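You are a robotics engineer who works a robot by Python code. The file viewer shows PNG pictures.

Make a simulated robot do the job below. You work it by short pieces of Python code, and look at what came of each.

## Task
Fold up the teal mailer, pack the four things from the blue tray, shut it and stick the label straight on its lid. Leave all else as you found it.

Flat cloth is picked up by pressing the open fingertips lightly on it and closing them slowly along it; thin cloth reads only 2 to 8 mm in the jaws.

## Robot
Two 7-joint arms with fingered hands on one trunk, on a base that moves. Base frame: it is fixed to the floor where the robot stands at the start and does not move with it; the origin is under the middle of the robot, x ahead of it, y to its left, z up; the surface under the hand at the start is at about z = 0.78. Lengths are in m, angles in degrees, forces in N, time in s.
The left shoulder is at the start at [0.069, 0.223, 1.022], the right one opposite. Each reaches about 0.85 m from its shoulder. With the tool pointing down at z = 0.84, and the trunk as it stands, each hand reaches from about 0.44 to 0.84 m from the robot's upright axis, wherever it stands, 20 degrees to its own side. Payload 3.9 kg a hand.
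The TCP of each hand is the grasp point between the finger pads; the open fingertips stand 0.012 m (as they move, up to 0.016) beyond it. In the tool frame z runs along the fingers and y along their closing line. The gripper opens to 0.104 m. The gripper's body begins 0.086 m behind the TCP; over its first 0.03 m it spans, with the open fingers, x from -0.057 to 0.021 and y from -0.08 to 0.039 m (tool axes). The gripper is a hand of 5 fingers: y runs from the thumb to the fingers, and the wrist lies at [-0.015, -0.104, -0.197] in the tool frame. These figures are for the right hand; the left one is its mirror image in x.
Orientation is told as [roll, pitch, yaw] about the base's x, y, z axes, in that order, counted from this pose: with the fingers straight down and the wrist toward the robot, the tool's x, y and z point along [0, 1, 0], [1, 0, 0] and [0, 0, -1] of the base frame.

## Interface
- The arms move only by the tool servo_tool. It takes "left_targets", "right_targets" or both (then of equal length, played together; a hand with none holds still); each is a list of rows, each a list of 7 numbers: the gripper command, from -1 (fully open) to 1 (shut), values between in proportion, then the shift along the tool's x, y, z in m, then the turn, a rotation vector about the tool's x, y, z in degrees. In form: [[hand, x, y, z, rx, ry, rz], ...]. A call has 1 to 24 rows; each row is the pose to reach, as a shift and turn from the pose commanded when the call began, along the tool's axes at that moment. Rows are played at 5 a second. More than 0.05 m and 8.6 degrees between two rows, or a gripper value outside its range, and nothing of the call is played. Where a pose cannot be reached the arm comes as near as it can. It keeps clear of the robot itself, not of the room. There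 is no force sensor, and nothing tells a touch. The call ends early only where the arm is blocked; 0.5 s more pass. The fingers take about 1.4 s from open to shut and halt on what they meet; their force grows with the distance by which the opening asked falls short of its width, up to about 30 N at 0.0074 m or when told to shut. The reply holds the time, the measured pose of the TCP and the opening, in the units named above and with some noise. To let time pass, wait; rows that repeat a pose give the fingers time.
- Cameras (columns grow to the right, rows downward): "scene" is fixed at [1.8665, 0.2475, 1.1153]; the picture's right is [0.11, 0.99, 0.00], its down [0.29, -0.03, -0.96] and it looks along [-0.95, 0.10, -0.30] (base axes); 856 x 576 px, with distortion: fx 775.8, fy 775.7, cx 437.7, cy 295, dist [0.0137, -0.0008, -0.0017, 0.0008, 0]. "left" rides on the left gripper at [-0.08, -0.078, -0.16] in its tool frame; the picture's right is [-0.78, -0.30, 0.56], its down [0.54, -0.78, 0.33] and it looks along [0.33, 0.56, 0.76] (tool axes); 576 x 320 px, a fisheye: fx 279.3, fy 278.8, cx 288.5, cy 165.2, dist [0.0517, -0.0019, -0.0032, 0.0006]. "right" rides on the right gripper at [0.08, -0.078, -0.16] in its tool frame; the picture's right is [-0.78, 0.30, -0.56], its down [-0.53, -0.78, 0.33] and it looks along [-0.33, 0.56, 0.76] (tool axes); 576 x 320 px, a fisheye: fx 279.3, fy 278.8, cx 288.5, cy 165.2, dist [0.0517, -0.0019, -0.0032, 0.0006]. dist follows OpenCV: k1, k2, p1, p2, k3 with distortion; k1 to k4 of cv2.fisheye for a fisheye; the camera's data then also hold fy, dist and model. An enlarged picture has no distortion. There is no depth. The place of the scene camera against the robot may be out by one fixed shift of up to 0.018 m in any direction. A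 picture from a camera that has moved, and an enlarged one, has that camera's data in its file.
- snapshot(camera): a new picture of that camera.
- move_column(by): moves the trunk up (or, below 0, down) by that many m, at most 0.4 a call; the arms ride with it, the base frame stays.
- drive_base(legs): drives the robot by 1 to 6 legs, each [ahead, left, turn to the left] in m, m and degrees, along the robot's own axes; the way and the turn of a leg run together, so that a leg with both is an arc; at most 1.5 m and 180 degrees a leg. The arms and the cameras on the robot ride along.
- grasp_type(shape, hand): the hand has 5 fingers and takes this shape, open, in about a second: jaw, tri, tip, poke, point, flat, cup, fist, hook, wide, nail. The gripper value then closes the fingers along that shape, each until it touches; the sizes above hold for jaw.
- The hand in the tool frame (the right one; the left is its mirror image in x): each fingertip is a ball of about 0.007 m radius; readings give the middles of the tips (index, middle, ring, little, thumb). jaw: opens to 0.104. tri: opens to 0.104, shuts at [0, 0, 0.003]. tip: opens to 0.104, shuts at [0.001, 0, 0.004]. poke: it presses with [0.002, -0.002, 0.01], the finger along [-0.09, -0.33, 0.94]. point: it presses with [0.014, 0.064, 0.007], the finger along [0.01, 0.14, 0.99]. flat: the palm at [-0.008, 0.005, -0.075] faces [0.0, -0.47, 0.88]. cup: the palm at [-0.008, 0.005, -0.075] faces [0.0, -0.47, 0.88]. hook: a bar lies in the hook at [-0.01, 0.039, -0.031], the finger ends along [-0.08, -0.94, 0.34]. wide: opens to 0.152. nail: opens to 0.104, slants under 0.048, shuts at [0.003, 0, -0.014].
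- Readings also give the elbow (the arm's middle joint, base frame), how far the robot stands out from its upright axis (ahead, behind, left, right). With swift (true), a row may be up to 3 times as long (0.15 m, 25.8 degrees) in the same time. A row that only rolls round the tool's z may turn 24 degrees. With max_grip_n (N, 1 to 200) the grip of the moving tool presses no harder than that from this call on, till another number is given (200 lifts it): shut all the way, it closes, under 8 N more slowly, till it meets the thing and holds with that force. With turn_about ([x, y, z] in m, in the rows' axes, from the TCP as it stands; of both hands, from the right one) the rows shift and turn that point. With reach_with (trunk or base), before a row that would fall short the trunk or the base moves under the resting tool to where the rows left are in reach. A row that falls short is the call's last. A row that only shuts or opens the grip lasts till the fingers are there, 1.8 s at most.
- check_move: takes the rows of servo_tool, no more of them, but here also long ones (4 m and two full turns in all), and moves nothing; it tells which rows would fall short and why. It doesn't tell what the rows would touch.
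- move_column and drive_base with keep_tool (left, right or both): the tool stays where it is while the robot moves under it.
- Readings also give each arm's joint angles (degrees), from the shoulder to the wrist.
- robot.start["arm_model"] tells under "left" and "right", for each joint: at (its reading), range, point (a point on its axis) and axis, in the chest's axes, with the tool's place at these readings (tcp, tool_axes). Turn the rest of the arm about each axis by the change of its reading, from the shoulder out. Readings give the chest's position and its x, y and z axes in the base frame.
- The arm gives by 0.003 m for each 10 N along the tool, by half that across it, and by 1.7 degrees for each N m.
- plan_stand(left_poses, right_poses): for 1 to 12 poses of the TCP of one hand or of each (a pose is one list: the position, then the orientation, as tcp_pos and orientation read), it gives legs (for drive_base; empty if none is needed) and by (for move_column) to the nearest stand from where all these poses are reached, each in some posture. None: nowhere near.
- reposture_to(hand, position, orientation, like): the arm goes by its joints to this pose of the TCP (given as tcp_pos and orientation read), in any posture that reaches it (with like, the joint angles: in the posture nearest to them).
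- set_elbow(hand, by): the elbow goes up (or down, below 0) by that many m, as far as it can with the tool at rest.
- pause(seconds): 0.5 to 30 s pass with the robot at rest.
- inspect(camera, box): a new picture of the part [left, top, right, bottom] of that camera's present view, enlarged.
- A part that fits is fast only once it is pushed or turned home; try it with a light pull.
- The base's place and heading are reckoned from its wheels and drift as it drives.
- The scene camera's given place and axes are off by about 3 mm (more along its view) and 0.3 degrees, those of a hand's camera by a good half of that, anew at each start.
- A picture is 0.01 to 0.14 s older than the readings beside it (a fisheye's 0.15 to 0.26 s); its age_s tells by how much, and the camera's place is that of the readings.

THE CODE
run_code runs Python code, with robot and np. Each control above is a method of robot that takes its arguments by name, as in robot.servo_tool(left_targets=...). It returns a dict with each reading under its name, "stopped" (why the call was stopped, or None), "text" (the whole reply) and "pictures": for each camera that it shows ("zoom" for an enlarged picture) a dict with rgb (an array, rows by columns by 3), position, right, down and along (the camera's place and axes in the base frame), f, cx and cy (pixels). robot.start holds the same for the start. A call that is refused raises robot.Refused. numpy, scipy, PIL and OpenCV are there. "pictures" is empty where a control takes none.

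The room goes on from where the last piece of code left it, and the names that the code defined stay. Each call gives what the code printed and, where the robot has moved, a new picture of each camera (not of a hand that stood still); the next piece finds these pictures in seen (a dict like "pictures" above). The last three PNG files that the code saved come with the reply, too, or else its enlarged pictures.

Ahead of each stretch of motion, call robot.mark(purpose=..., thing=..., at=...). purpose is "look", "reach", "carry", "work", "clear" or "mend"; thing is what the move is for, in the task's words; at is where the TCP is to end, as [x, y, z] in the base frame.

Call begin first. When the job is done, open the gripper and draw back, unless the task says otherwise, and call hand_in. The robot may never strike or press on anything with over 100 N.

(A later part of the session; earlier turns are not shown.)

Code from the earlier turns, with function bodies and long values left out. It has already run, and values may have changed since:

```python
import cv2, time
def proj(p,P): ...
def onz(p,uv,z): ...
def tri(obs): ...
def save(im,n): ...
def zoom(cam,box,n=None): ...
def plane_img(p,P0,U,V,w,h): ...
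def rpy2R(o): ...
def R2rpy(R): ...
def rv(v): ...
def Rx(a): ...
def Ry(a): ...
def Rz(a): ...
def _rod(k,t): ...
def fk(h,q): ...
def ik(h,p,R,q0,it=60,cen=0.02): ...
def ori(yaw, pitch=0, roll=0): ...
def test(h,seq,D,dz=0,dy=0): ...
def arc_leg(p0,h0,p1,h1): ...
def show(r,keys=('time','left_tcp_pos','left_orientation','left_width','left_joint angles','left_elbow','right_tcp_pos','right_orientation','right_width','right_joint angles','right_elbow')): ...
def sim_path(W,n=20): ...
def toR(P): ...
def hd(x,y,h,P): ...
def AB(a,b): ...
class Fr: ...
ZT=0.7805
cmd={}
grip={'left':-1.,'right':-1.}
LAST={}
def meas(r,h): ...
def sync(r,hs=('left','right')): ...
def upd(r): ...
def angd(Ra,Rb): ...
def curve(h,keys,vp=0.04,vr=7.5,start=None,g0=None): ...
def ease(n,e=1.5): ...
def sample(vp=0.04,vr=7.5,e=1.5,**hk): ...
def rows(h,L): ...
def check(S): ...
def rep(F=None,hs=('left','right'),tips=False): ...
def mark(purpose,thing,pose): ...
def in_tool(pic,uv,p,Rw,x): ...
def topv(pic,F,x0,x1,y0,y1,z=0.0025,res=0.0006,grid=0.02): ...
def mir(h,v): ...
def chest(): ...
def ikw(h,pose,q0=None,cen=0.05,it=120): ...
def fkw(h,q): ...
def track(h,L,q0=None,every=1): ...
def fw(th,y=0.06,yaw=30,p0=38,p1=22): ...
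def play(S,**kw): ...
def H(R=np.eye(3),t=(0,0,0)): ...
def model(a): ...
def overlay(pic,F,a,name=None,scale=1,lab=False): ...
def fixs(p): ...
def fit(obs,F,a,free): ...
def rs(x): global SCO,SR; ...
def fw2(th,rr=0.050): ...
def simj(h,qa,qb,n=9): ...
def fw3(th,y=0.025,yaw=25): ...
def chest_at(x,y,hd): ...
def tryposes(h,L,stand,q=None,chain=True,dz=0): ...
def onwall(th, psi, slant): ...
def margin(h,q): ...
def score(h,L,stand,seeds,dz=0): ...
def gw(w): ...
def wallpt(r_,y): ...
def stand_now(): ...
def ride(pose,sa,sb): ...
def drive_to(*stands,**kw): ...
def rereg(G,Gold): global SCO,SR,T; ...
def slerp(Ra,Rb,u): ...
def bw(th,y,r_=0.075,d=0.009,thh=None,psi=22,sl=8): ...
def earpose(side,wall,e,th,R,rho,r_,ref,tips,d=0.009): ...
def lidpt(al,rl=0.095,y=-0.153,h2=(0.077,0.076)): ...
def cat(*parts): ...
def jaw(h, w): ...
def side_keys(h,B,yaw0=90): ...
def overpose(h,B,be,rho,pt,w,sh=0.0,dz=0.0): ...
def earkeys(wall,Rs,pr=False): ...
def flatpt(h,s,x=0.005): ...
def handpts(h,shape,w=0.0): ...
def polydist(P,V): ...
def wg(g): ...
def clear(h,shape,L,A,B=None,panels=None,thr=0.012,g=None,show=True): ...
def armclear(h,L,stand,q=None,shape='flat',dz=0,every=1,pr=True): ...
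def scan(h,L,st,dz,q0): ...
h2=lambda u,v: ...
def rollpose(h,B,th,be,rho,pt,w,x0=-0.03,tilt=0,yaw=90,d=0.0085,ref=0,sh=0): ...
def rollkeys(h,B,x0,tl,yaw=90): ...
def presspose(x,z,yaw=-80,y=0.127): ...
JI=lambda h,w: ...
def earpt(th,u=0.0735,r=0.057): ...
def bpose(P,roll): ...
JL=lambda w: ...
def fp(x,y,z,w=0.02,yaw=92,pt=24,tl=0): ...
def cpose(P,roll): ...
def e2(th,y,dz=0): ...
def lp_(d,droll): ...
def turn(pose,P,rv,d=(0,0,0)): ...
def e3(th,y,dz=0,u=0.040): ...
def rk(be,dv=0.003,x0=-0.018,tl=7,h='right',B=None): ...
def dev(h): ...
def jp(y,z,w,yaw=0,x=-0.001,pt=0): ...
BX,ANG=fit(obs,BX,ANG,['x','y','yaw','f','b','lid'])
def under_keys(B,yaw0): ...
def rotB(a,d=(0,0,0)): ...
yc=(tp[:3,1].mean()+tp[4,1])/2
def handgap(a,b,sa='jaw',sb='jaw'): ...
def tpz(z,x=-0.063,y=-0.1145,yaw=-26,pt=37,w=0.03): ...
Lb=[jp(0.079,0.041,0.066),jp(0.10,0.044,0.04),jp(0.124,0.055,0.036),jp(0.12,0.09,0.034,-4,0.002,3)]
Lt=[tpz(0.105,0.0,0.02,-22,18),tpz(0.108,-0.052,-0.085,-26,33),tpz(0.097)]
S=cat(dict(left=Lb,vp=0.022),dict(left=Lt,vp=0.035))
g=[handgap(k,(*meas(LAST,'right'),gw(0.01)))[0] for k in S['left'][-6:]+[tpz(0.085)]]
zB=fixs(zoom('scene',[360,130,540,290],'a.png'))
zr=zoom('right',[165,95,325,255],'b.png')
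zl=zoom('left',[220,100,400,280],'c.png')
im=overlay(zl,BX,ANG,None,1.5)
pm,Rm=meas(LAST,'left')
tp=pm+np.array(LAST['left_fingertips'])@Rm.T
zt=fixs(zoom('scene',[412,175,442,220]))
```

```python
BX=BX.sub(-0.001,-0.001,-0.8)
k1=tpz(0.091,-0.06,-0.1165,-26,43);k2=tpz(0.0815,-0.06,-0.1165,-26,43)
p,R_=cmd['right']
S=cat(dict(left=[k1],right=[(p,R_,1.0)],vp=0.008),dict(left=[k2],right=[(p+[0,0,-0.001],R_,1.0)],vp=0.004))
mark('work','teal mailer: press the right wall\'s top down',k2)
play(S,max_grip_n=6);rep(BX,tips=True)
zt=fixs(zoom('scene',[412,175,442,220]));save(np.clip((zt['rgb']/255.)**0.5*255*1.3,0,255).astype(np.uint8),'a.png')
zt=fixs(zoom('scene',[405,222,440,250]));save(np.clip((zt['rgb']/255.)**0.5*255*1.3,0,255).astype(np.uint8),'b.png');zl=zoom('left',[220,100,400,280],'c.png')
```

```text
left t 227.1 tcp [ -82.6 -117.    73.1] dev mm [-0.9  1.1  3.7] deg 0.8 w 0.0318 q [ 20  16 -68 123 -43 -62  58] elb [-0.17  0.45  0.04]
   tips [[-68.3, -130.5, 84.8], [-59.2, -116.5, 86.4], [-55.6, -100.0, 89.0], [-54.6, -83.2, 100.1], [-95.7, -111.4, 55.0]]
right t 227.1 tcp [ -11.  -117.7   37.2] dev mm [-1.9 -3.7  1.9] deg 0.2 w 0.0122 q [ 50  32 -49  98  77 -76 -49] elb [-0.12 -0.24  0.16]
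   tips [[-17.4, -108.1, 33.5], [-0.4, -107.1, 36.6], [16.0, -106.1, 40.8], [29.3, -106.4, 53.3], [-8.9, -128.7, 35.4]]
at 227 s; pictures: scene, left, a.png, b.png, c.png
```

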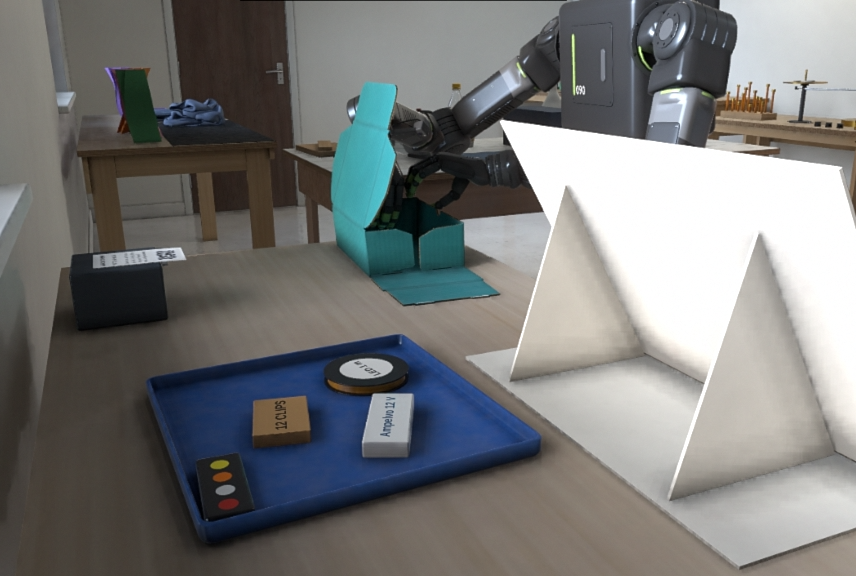

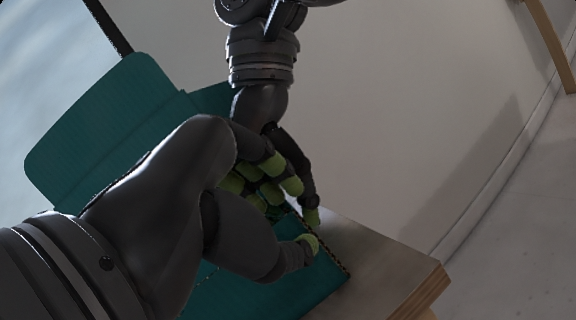

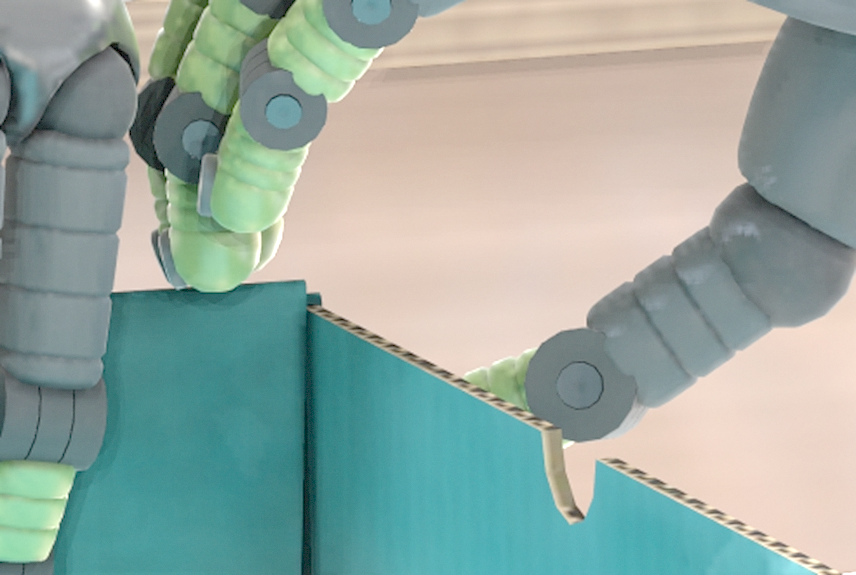

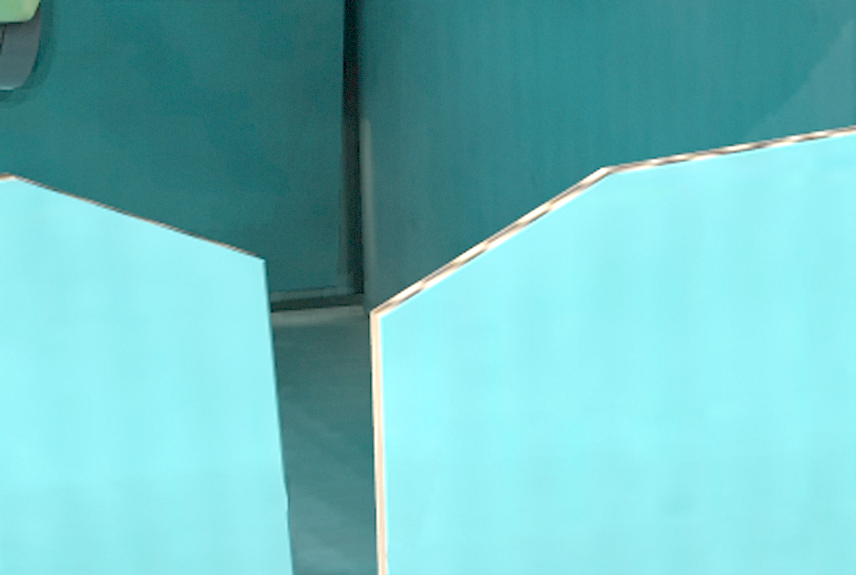

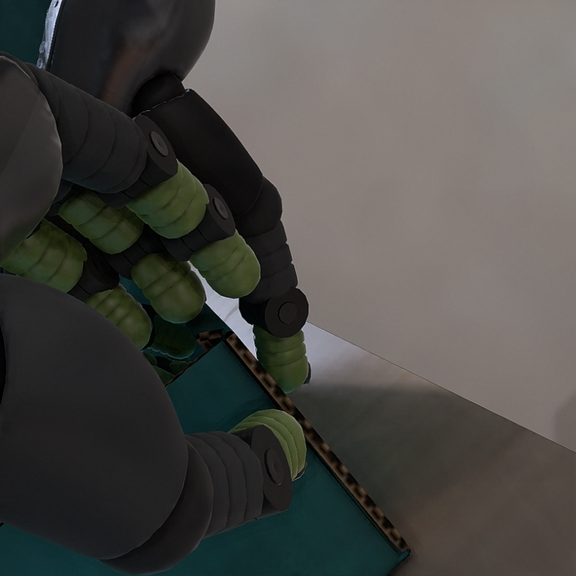

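```python
k2=tpz(0.076,-0.06,-0.1165,-26,43);p,R_=cmd['right']
mark('work','teal mailer: press the right wall\'s top down',k2)
play(sample(left=[k2],right=[(p+[0,0,-0.003],R_,1.0)],vp=0.004),max_grip_n=6);rep(BX,tips=True)
zt=fixs(zoom('scene',[412,175,442,220]));save(np.clip((zt['rgb']/255.)**0.5*255*1.3,0,255).astype(np.uint8),'a.png')
zt=fixs(zoom('scene',[405,222,440,250]));save(np.clip((zt['rgb']/255.)**0.5*255*1.3,0,255).astype(np.uint8),'b.png');zB=fixs(zoom('scene',[360,130,540,290],'c.png'))
```

```text
left t 228.0 tcp [ -83.5 -115.8   71.9] dev mm [-1.8  2.3  8. ] deg 1.5 w 0.0312 q [ 19  16 -69 122 -44 -60  58] elb [-0.17  0.45  0.05]
   tips [[-69.3, -129.2, 83.8], [-60.3, -115.3, 85.5], [-56.7, -98.7, 88.0], [-55.9, -81.9, 99.1], [-96.5, -110.3, 53.7]]
right t 228.0 tcp [ -11.7 -116.5   33.4] dev mm [-2.6 -2.5  1.1] deg 0.3 w 0.0123 q [ 50  32 -49  98  77 -76 -50] elb [-0.12 -0.24  0.16]
   tips [[-18.1, -106.8, 29.7], [-1.1, -105.9, 32.8], [15.3, -104.9, 37.0], [28.6, -105.2, 49.6], [-9.6, -127.4, 31.6]]
at 228 s; pictures: scene, a.png, b.png, c.png
```

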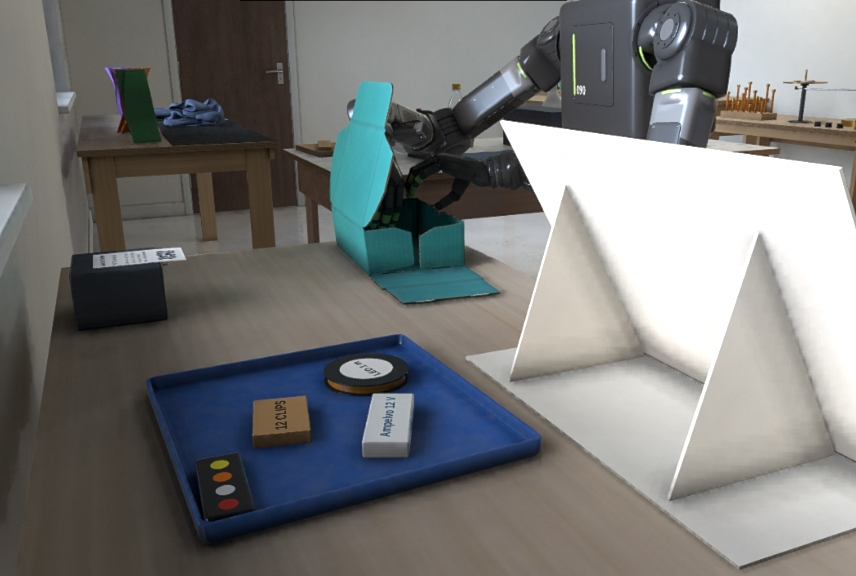

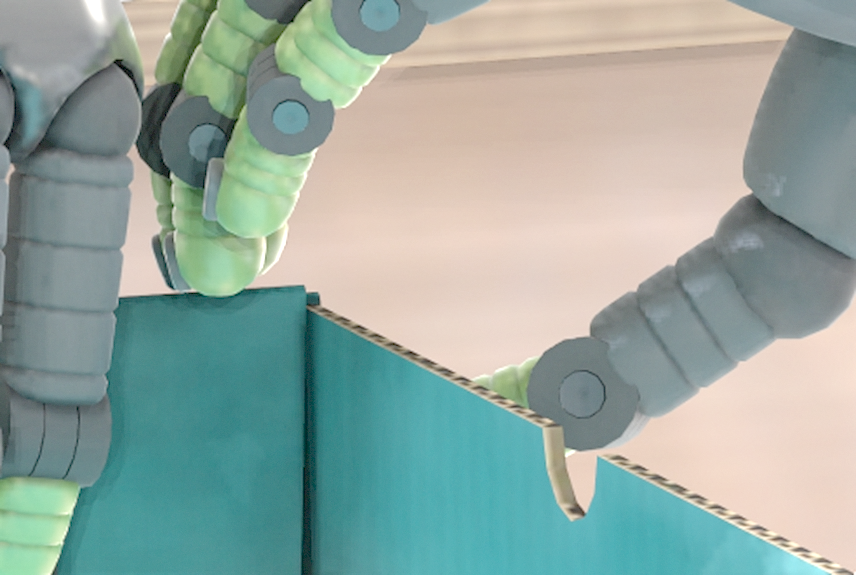

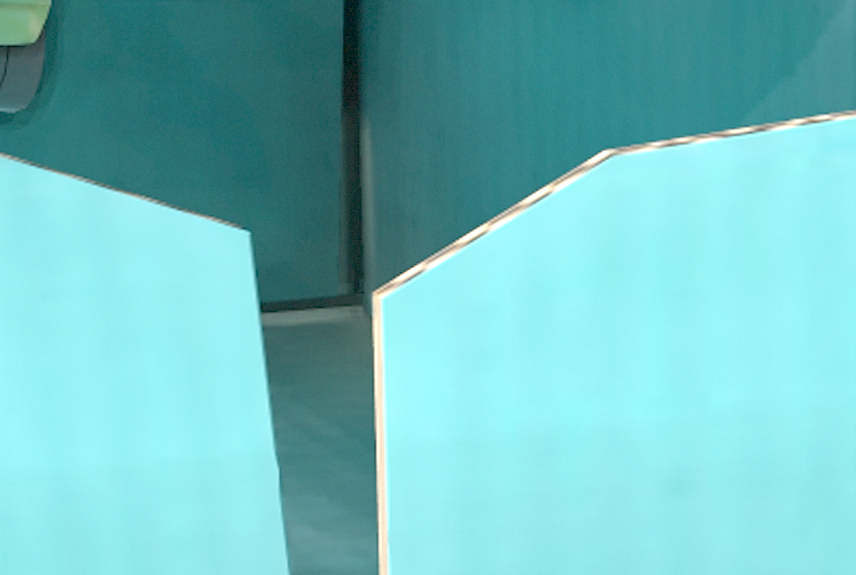

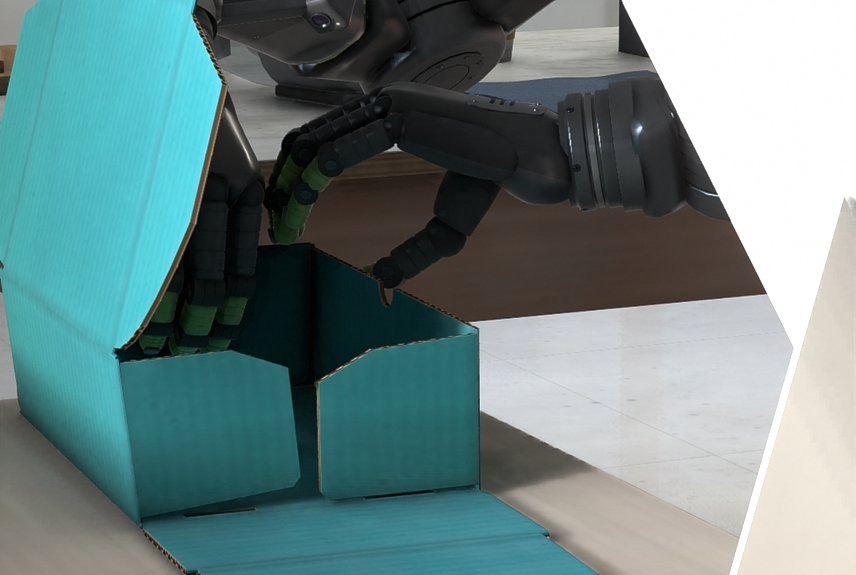

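```python
zr=zoom('right',[165,95,325,255],'a.png');zr2=zoom('right',[245,0,435,190],'b.png')
zt=fixs(zoom('scene',[355,170,425,240],'c.png'))
obs=[(zB,(481,489),'f',0),(zB,(477,328),'f',1),(zB,(117,351),'b',2),(zB,(142,523),'b',3),(zB,(227,86),'dl',4),(zB,(21,411),'b',0),(zB,(551,535),'sl',2),(zB,(184,515),'slotlb',1),(zB,(256,509),'slotlb',0),(zB,(365,497),'slotlf',1),(zB,(433,491),'slotlf',0),(zB,(228,350),'ebl',3),(zB,(288,366),'ebl',2),(zB,(371,349),'efl',3),(zB,(318,381),'efl',2),(zB,(315,248),'f',2),(zB,(310,243),'rr',1)]
G_,A_=fit(obs,BX,dict(ANG,ebl=92,efl=90,rr=75,ir=105),['x','y','yaw','f','b','lid','roll','z','rr','ebl','efl'])
```

```text
fit {'x': 3.6, 'y': 2.2, 'yaw': -0.8, 'f': -0.0, 'b': -0.7, 'lid': 0.7, 'roll': 0.8, 'z': 1.0, 'rr': 4.1, 'ebl': -3.5, 'efl': 0.4} -> {'f': 90.3, 'b': 83.2, 'lid': 23.1, 'roll': 0.8, 'z': 0.001, 'rr': 79.1, 'ebl': 88.5, 'efl': 90.4} T [0.1452 0.1648] -3.3 res [-1.1  0.6  0.7 -0.3 -0.7  1.9 -0.6 -0.3  0.2 -0.8  0.4  0.1 -1.2 -1.
  0.6  0.6 -0.4  0.3  0.5  1.  -0.1  0.9  2.5 -1.4 -0.5 -0.8 -1.1  0.1
  1.  -0.4 -0.9 -0.6  0.7 -0. ]
at 228 s; pictures: a.png, b.png, c.png
```

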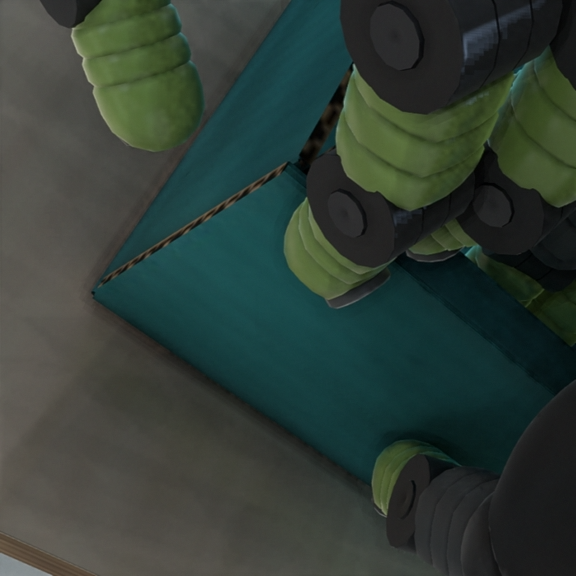

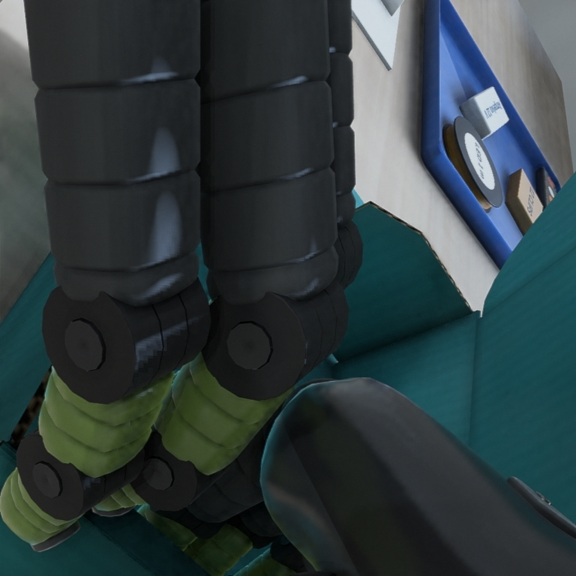

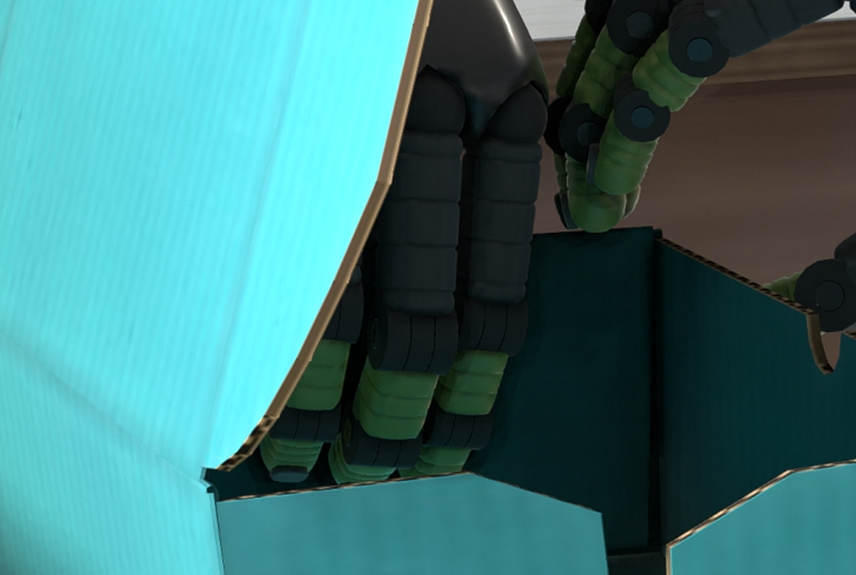

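```python
BX=G_;ANG=dict(A_,roll=0,z=0,ir=101)
p,R_=cmd['right'];kR=(p+[0,0,0.03],R_,1.0)
def ep(P,yaw=-42,pt=40,w=0.03): return (*BX.pose(np.array(P)+[0,0,0.0075],ori(yaw,pt),jaw('left',w)[0]),gw(w))
ye=0.118
Lt=[tpz(0.108,-0.058,-0.095,-27,40),ep([0.0,0.02,0.10],-36,36),ep(e3(83,ye,0.012,0.040)),ep(e3(83,ye,0.002,0.040))]
Ld=[ep(e3(83,ye,-0.0015,0.040)),ep(e3(88,ye,-0.002,0.040)),ep(e3(91.5,ye,-0.003,0.040))]
S=cat(dict(left=Lt,vp=0.035),dict(left=Ld,vp=0.006));check(S)
clear('left','jaw',S['left'],dict(ANG,b=88),thr=0.008);armclear('left',S['left'],stand_now(),shape='jaw',every=3)
print([handgap(cmd['left']+(gw(0.03),),(p+[0,0,z],R_,gw(0.01))) for z in (0,0.015,0.03)],[handgap(k,kR) for k in S['left'][:3]])
```

```text
check(14 rows): every row is in reach
  0 ['sr-fing 7', 'rr-fing 4', 'ir-fing 4']
  1 ['f-thumb 7']
  2 ['f-thumb -2']
  3 ['f-thumb 3']
  7 ['ebl-thumb 8', 'dl-fing -5']
  8 ['ebl-thumb 6', 'dl-fing -10']
  9 ['ebl-fing 4', 'dl-fing -7']
  10 ['ebl-fing 1', 'dl-fing -7']
  11 ['ebl-fing -2', 'dl-fing -2']
  12 ['ebl-fing -4', 'dl-fing 4']
  13 ['ebl-fing -6', 'dl-fing 6']
  0 [ 21.  17. -67. 125. -38. -63.  55.] err 0.000 m 19 elb [-0.17  0.45  0.05] wr [-0.12  0.17  0.16] sign 236 table 999
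  3 [ 27.  35. -58. 133. -13. -55.  52.] err 0.000 m 11 elb [-0.14  0.55  0.1 ] wr [-0.07  0.26  0.19] sign 175 table 999
  6 [ 33.  57. -53. 126.   6. -28.  52.] err 0.000 m 18 elb [-0.15  0.64  0.19] wr [0.01 0.38 0.19] sign 184 table 142
  9 [ 32.  63. -53. 114.   9.  -6.  51.] err 0.000 m 29 elb [-0.16  0.66  0.22] wr [0.04 0.44 0.16] sign 150 table 115
  12 [ 28.  63. -50. 115.   7.  -6.  51.] err 0.000 m 29 elb [-0.17  0.66  0.21] wr [0.03 0.44 0.15] sign 152 table 106
  13 [ 27.  63. -50. 115.   7.  -6.  51.] err 0.000 m 29 elb [-0.17  0.66  0.21] wr [0.03 0.44 0.15] sign 153 table 105
[(13, 'fing', 'fing'), (16, 'fing', 'fing'), (19, 'fing', 'fing')] [(15, 'fing', 'fing'), (12, 'fing', 'fing'), (13, 'fing', 'fing')]
at 228 s; pictures: scene
```

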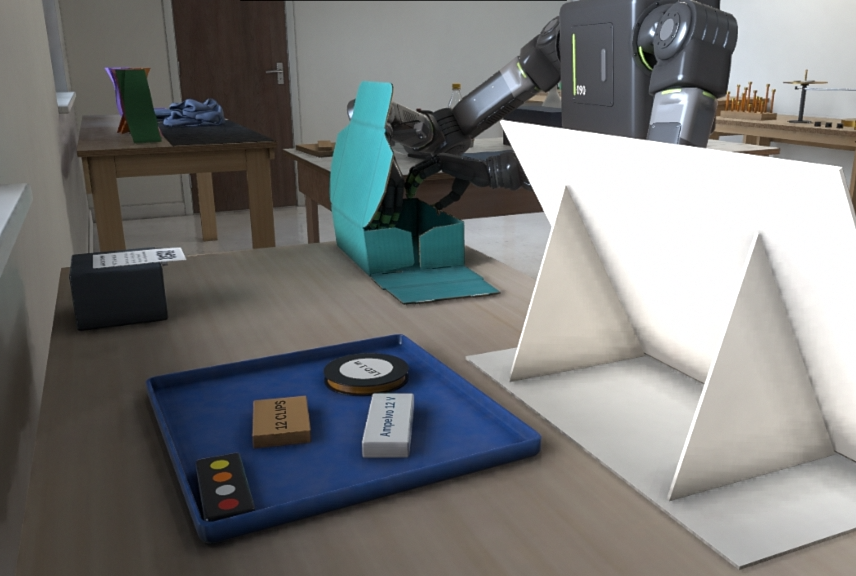

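```python
E=lambda th,dz:ep(e3(th,ye,dz,0.046),-28,30,0.085)
Lt=[tpz(0.118,-0.062,-0.10,-26,37),ep([-0.01,0.02,0.108],-30,28,0.03),ep([0.032,0.112,0.103],-32,26,0.055),E(83,0.003)]
Ld=[E(83,-0.0015),E(88,-0.002),E(91.5,-0.003)]
S1=sample(left=Lt,vp=0.035);n1=len(S1['left'])
S=cat(dict(left=Lt,vp=0.035),dict(left=Ld,vp=0.006));check(S)
clear('left','jaw',S['left'][:n1],dict(ANG,b=83),thr=0.008);print('drag');clear('left','jaw',S['left'][n1:],dict(ANG,b=90),thr=0.008);armclear('left',S['left'],stand_now(),shape='jaw',every=3)
print([handgap(k,kR) for k in S['left'][:4]])
```

```text
check(15 rows): every row is in reach
  0 ['rr-fing 7', 'ir-fing 7']
  10 ['ebl-fing 3']
drag
  0 ['ebl-fing 4', 'dl-fing 4']
  1 ['ebl-fing 0']
  2 ['ebl-fing -3']
  3 ['ebl-fing -5']
  0 [ 21.  15. -67. 125. -37. -65.  54.] err 0.000 m 18 elb [-0.16  0.44  0.05] wr [-0.12  0.17  0.16] sign 239 table 999
  3 [ 28.  28. -55. 135.  -8. -70.  45.] err 0.000 m 8 elb [-0.13  0.51  0.08] wr [-0.07  0.24  0.22] sign 182 table 999
  6 [ 31.  51. -44. 132.  20. -52.  41.] err 0.000 m 11 elb [-0.14  0.62  0.17] wr [-0.01  0.36  0.23] sign 187 table 170
  9 [ 22.  59. -39. 128.  16. -37.  44.] err 0.000 m 16 elb [-0.18  0.65  0.19] wr [0.   0.41 0.2 ] sign 193 table 148
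  12 [ 17.  57. -38. 127.  11. -35.  46.] err 0.000 m 17 elb [-0.19  0.65  0.17] wr [-0.01  0.41  0.18] sign 194 table 131
  14 [ 15.  57. -37. 127.   9. -35.  47.] err 0.000 m 16 elb [-0.2   0.65  0.17] wr [-0.01  0.41  0.17] sign 197 table 127
[(15, 'fing', 'fing'), (13, 'fing', 'fing'), (16, 'fing', 'fing'), (25, 'fing', 'fing')]
at 228 s; pictures: scene
```

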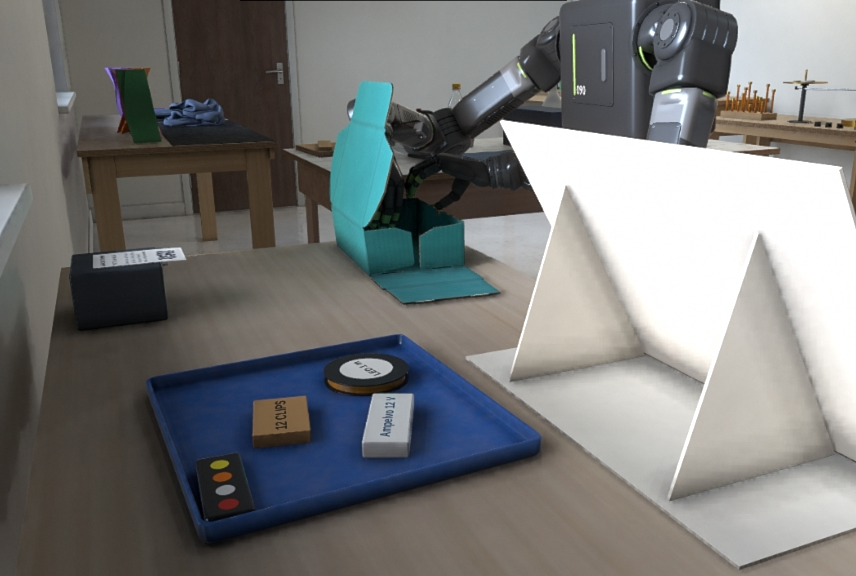

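```python
mark('mend','teal mailer: shift the pinch up under the roll',kR)
play(sample(right=[kR],vp=0.012),max_grip_n=6)
play({'right':[kR]},max_grip_n=15)
mark('mend','teal mailer: back-left ear',Lt[-1])
play({'left':S['left'][:n1]});rep(BX,tips=True)
zB=fixs(zoom('scene',[360,130,540,290],'a.png'));zl=zoom('left',[230,90,370,230],'b.png');zr=zoom('right',[290,20,430,160],'c.png')
```

```text
left t 234.7 tcp [ -1.3 126.7  66.3] dev mm [ 1.7 -2.6  1. ] deg 0.2 w 0.0837 q [ 20  57 -39 128  12 -38  46] elb [-0.18  0.65  0.17]
   tips [[35.1, 100.8, 86.9], [43.9, 115.5, 87.8], [50.2, 129.6, 90.4], [49.9, 147.4, 104.6], [-38.2, 145.9, 39.6]]
right t 234.7 tcp [ -14.4 -116.8   62.9] dev mm [-3.3 -0.4  0.6] deg 0.3 w 0.0056 q [ 52  32 -48 100  79 -79 -47] elb [-0.11 -0.24  0.17]
   tips [[-19.8, -107.8, 57.4], [-3.3, -107.2, 61.8], [12.9, -105.3, 66.4], [25.1, -106.2, 80.8], [-13.7, -126.3, 59.9]]
at 235 s; pictures: scene, right, left, a.png, b.png, c.png
```

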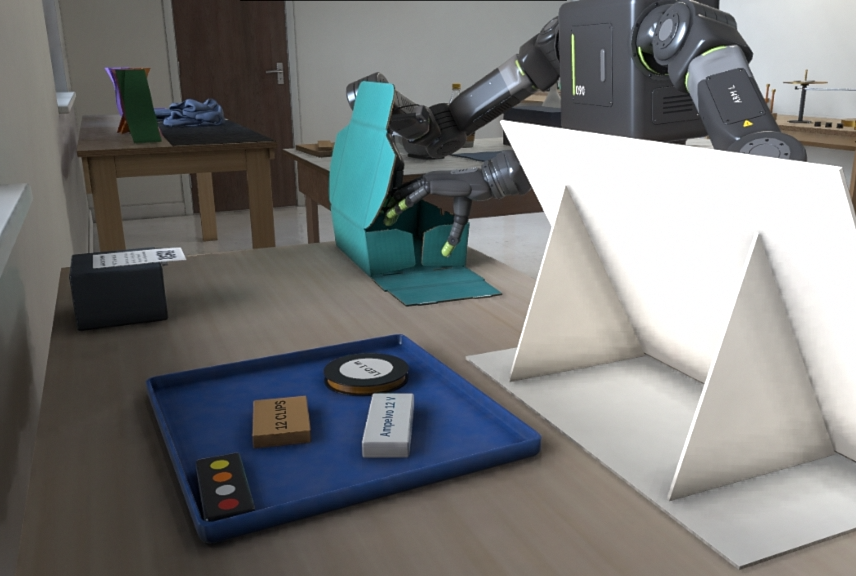

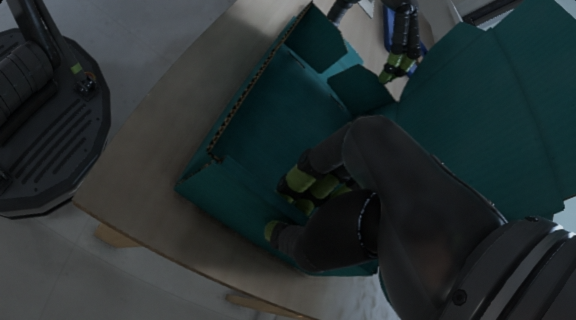

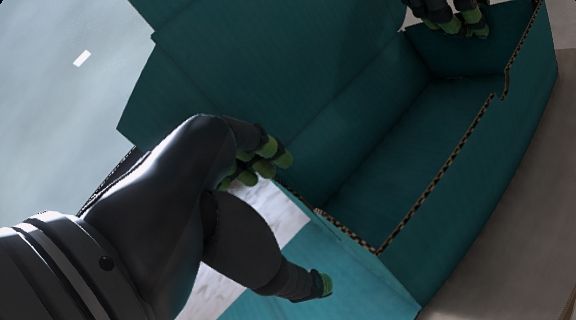

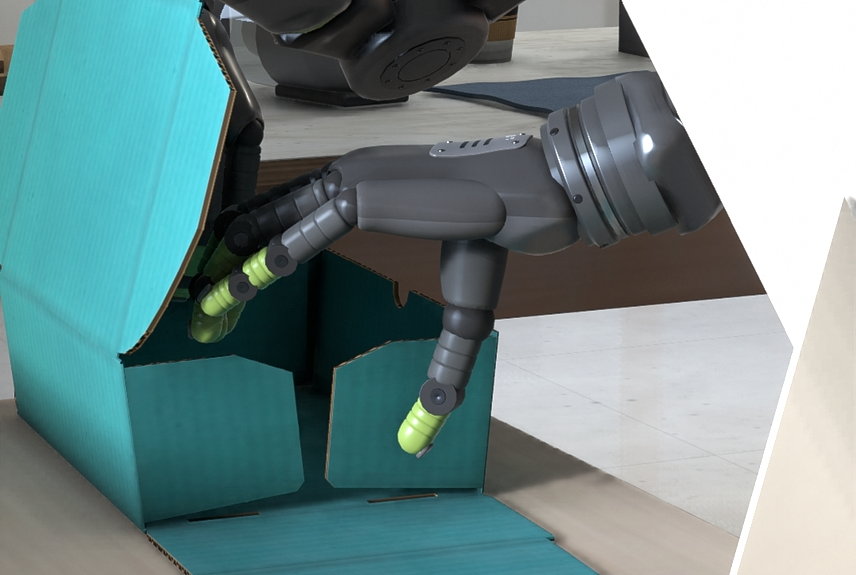

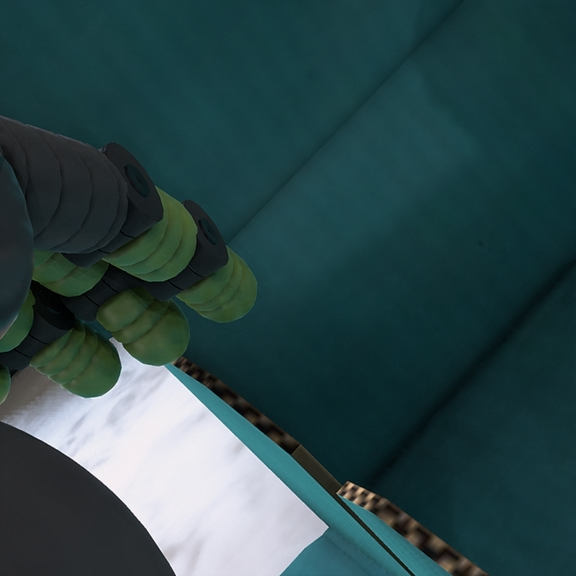

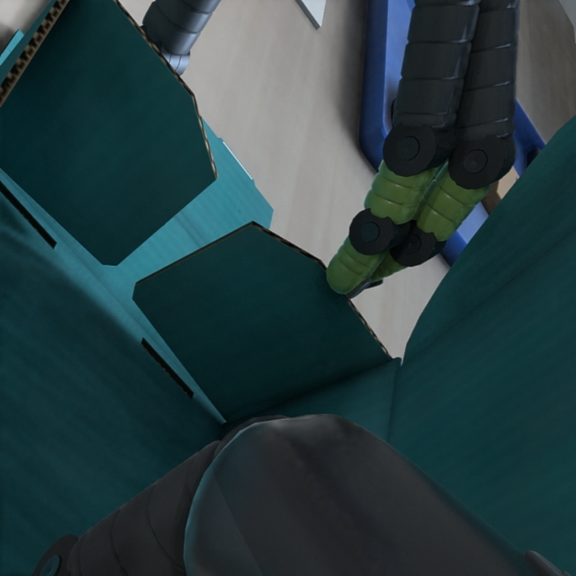

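```python
zt=zoom('left',[415,35,515,110]);save(np.clip((zt['rgb']/255.)**0.5*255*1.5,0,255).astype(np.uint8),'a.png')
zt=zoom('left',[425,55,475,100]);save(np.clip((zt['rgb']/255.)**0.5*255*1.5,0,255).astype(np.uint8),'b.png')
zr=zoom('right',[165,115,285,235],'c.png')
```

```text
at 235 s; pictures: a.png, b.png, c.png
```

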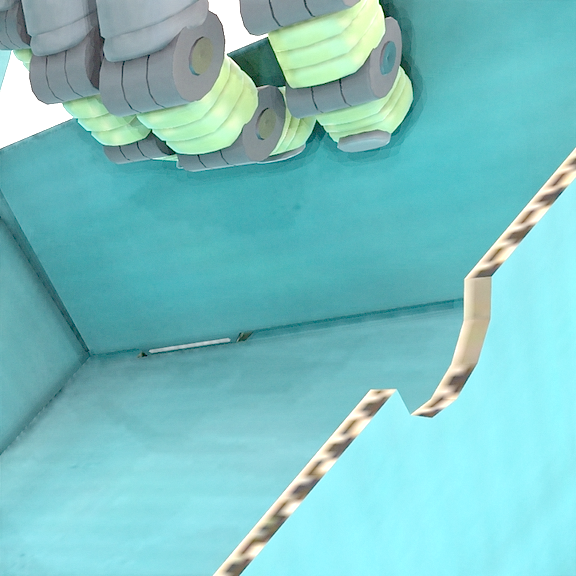

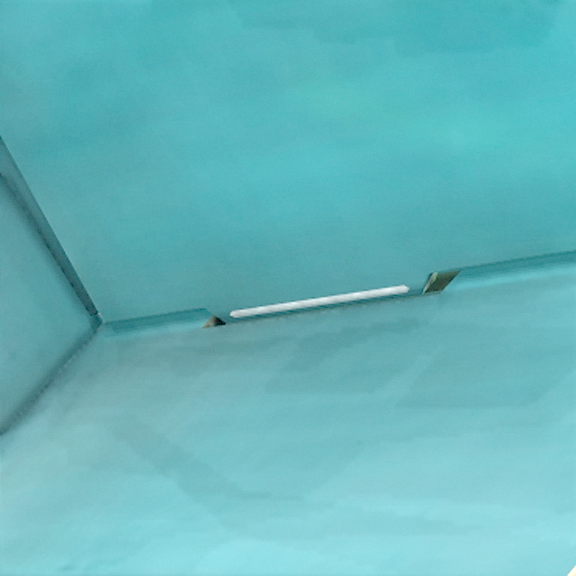

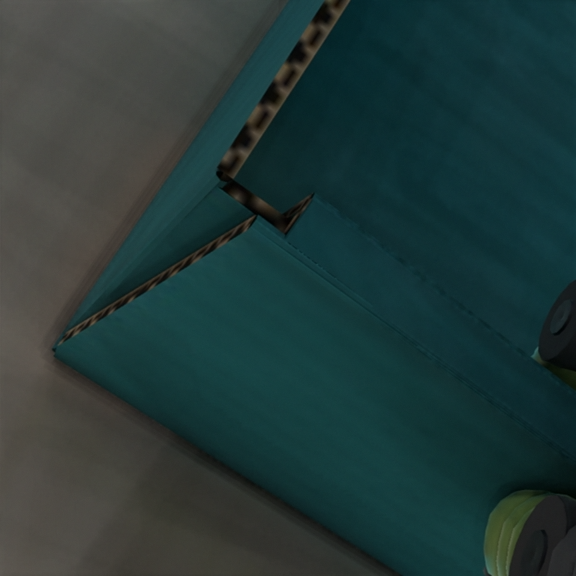

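```python
lp=seen['left'];rp=seen['right']
obs=[(zB,(483,491),'f',0),(zB,(497,332),'f',1),(zB,(121,356),'b',2),(zB,(146,527),'b',3),(zB,(234,88),'dl',4),(zB,(19,413),'b',0),(zB,(555,538),'sl',2),(zB,(188,520),'slotlb',1),(zB,(259,514),'slotlb',0),(zB,(368,501),'slotlf',1),(zB,(437,495),'slotlf',0),(zB,(232,355),'ebl',3),(zB,(293,372),'ebl',2),(zB,(390,342),'efl',3),(zB,(334,368),'efl',2),
 (zr,(54,350),'sr',0),(zr,(222,176),'f',2),(lp,(379,252),'f',1),(lp,(316,211),'efl',2),(lp,(421,307),'f',0)]
BX,ANG=fit(obs,BX,dict(ANG,f=83),['x','y','yaw','f','b','lid','ebl','efl'])
m=model(ANG);print((m['efl']*1000).round().tolist(),(m['ebl']*1000).round().tolist())
yb=float(m['ebl'][3][1])
H0=cpose([0.03,0.135,0.135],-12)
S=sample(left=[ep([0.03,0.125,0.112],-36,29,0.08),(*H0,gw(0.09))],vp=0.035);check(S)
clear('left','jaw',S['left'],ANG,thr=0.01);print('flat');clear('left','flat',[H0,cpose(e3(83,yb,0.003),-20)],ANG,thr=0.01)
```

```text
fit {'x': -0.2, 'y': -1.8, 'yaw': 0.9, 'f': 1.6, 'b': 0.2, 'lid': -0.9, 'ebl': 0.3, 'efl': 0.2} -> {'f': 84.6, 'b': 83.4, 'lid': 22.2, 'ebl': 88.8, 'efl': 90.6} T [0.1449 0.1631] -2.4 res [-1.2  1.3 -0.1 -0.3  0.1  2.2 -0.3  0.1 -0.3  1.4 -0.4 -1.4 -1.1  0.
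  0.6  0.4 -0.1  0.   0.3  0.9 -0.9  0.7  3.  -1.1 -0.7 -1.1 -1.3 -0.
  1.2 -0.1  0.  -0.9 -0.4  0.9 -0.3  1.2 -0.2 -0.2  1.5  0.1]
[[-79.0, 117.0, 4.0], [-5.0, 116.0, 11.0], [-10.0, 116.0, 65.0], [-34.0, 116.0, 75.0], [-86.0, 117.0, 73.0]] [[79.0, 117.0, 4.0], [5.0, 119.0, 13.0], [12.0, 119.0, 66.0], [35.0, 118.0, 76.0], [87.0, 117.0, 73.0]]
check(9 rows): every row is in reach
flat
  1 ['ebl-fing -4']
at 235 s; pictures: scene
```

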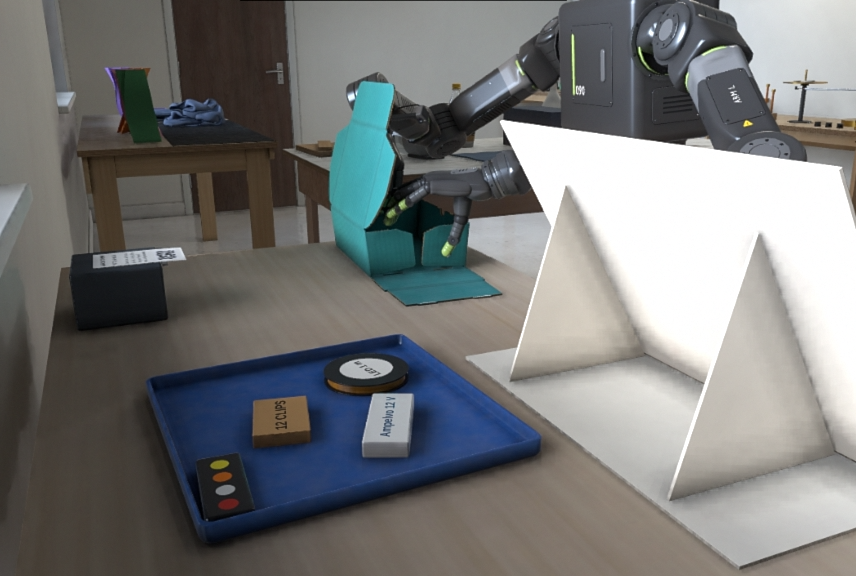

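```python
mark('mend','teal mailer: stand both walls upright by the left ears',cpose(e3(91,0.116,-0.004),-3))
play(S)
r=upd(robot.grasp_type(shape='flat',hand='left'));grip['left']=-1.0
Lk=[cpose(e3(83.5,0.117,0.004),-17)]
Ld=[cpose(e3(83.5,0.117,-0.002),-17),cpose(e3(91,0.116,-0.004),-16)]
P_=np.array(e3(91,0.116,-0.004))
Lu=[cpose(P_+[-0.001,0,0],-9),cpose(P_+[0.0,0,0.0005],-2.5)]
S=cat(dict(left=Lk,vp=0.03),dict(left=Ld+Lu,vp=0.007,vr=4));play(S);rep(BX,tips=True)
zB=fixs(zoom('scene',[360,130,540,290],'a.png'));zr=zoom('right',[165,115,285,235],'b.png');zt=fixs(zoom('scene',[412,175,442,220]));save(np.clip((zt['rgb']/255.)**0.5*255*1.3,0,255).astype(np.uint8),'c.png')
```

```text
left t 240.7 tcp [-19.6 129.5   3.9] dev mm [ 3.3 -0.8  8.4] deg 1.2 w 0.0 q [ 43  56 -59  90 132 -50 -83] elb [-0.11  0.63  0.2 ]
   tips [[-19.1, 55.9, 71.1], [5.3, 47.2, 70.1], [25.4, 59.8, 69.3], [46.9, 88.1, 71.2], [-49.8, 97.5, 78.7]]
right t 240.7 tcp [ -16.4 -114.6   62.4] dev mm [-3.6 -0.2  0.1] deg 0.3 w 0.0073 q [ 52  32 -48 100  79 -78 -47] elb [-0.11 -0.24  0.18]
   tips [[-23.5, -106.2, 58.1], [-4.2, -105.3, 61.4], [9.8, -104.5, 66.2], [23.2, -104.7, 80.3], [-15.9, -124.1, 59.4]]
at 241 s; pictures: scene, left, a.png, b.png, c.png
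```

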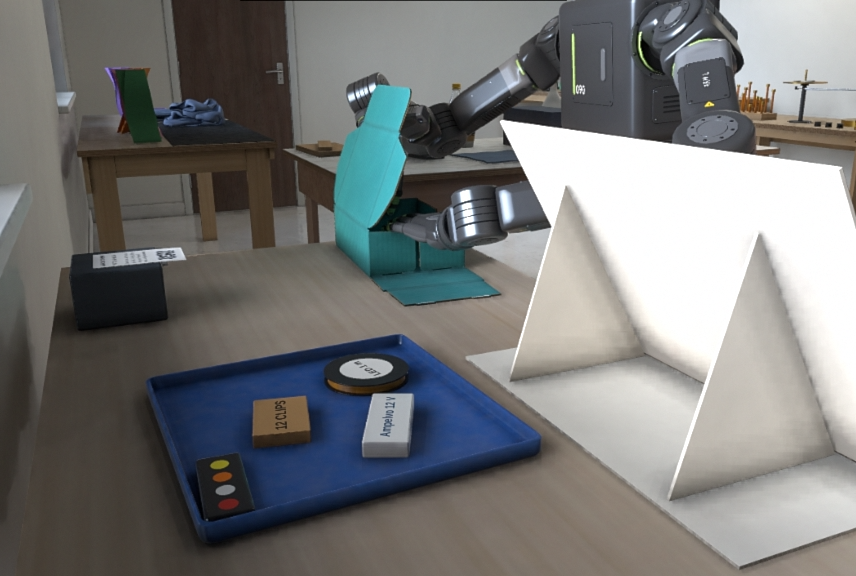

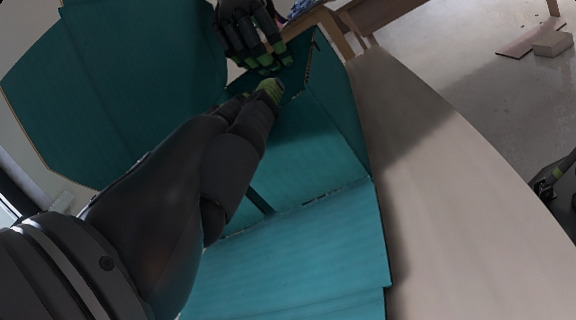

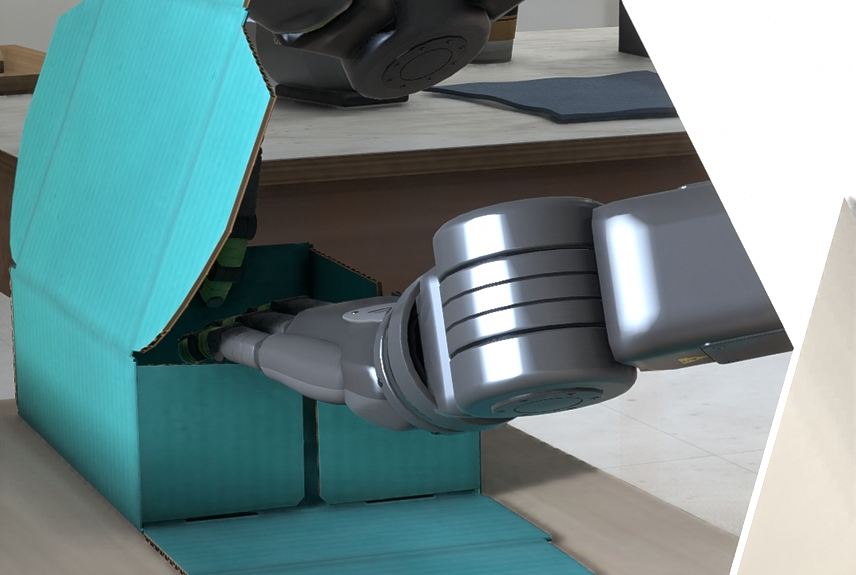

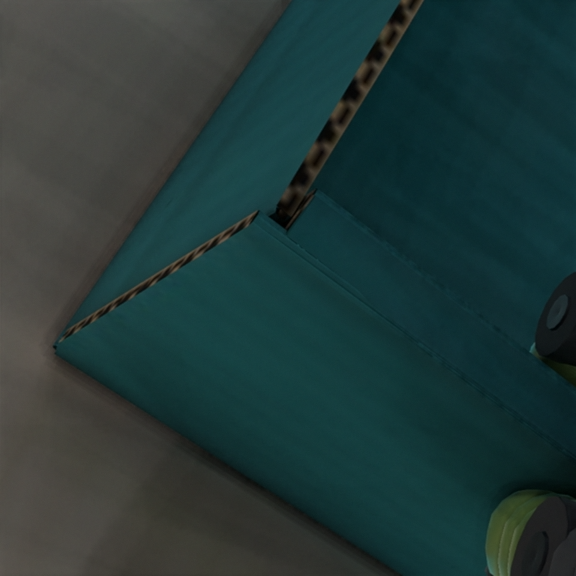

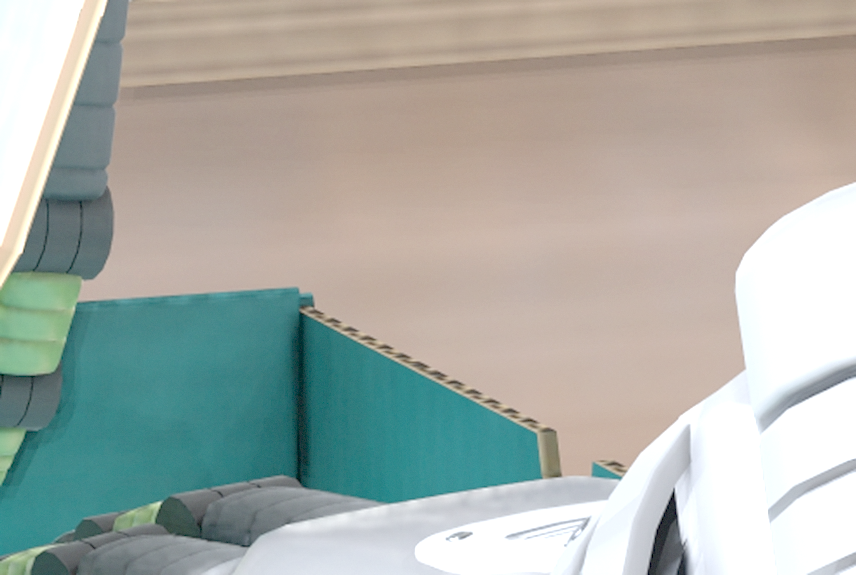

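```python
p,R_=cmd['right'];k2=(p+[0,0,-0.011],R_,1.0)
mark('work','teal mailer: press the right wall home',k2)
play({'right':[(p,R_,1.0)]},max_grip_n=200)
play(sample(right=[k2],vp=0.004));rep(BX,tips=True)
zr=zoom('right',[165,115,285,235],'b.png');zt=fixs(zoom('scene',[412,175,442,220]));save(np.clip((zt['rgb']/255.)**0.5*255*1.3,0,255).astype(np.uint8),'c.png')
```

```text
left t 243.0 tcp [-22.2 128.5   6.6] dev mm [ 0.8 -1.8 11.1] deg 1.5 w 0.0 q [ 43  56 -59  90 132 -50 -82] elb [-0.11  0.63  0.21]
   tips [[-21.3, 55.0, 73.9], [3.1, 46.3, 72.7], [23.3, 59.0, 71.9], [43.0, 87.9, 71.6], [-52.9, 96.2, 77.4]]
right t 243.0 tcp [ -15.2 -114.7   61.5] dev mm [-2.4 -0.3 10.2] deg 0.8 w 0.0055 q [ 52  32 -48  99  79 -78 -48] elb [-0.11 -0.24  0.17]
   tips [[-17.8, -105.9, 58.3], [-0.8, -104.8, 63.1], [11.6, -104.8, 65.5], [25.3, -104.2, 80.6], [-12.6, -123.2, 60.2]]
at 243 s; pictures: scene, b.png, c.png
```

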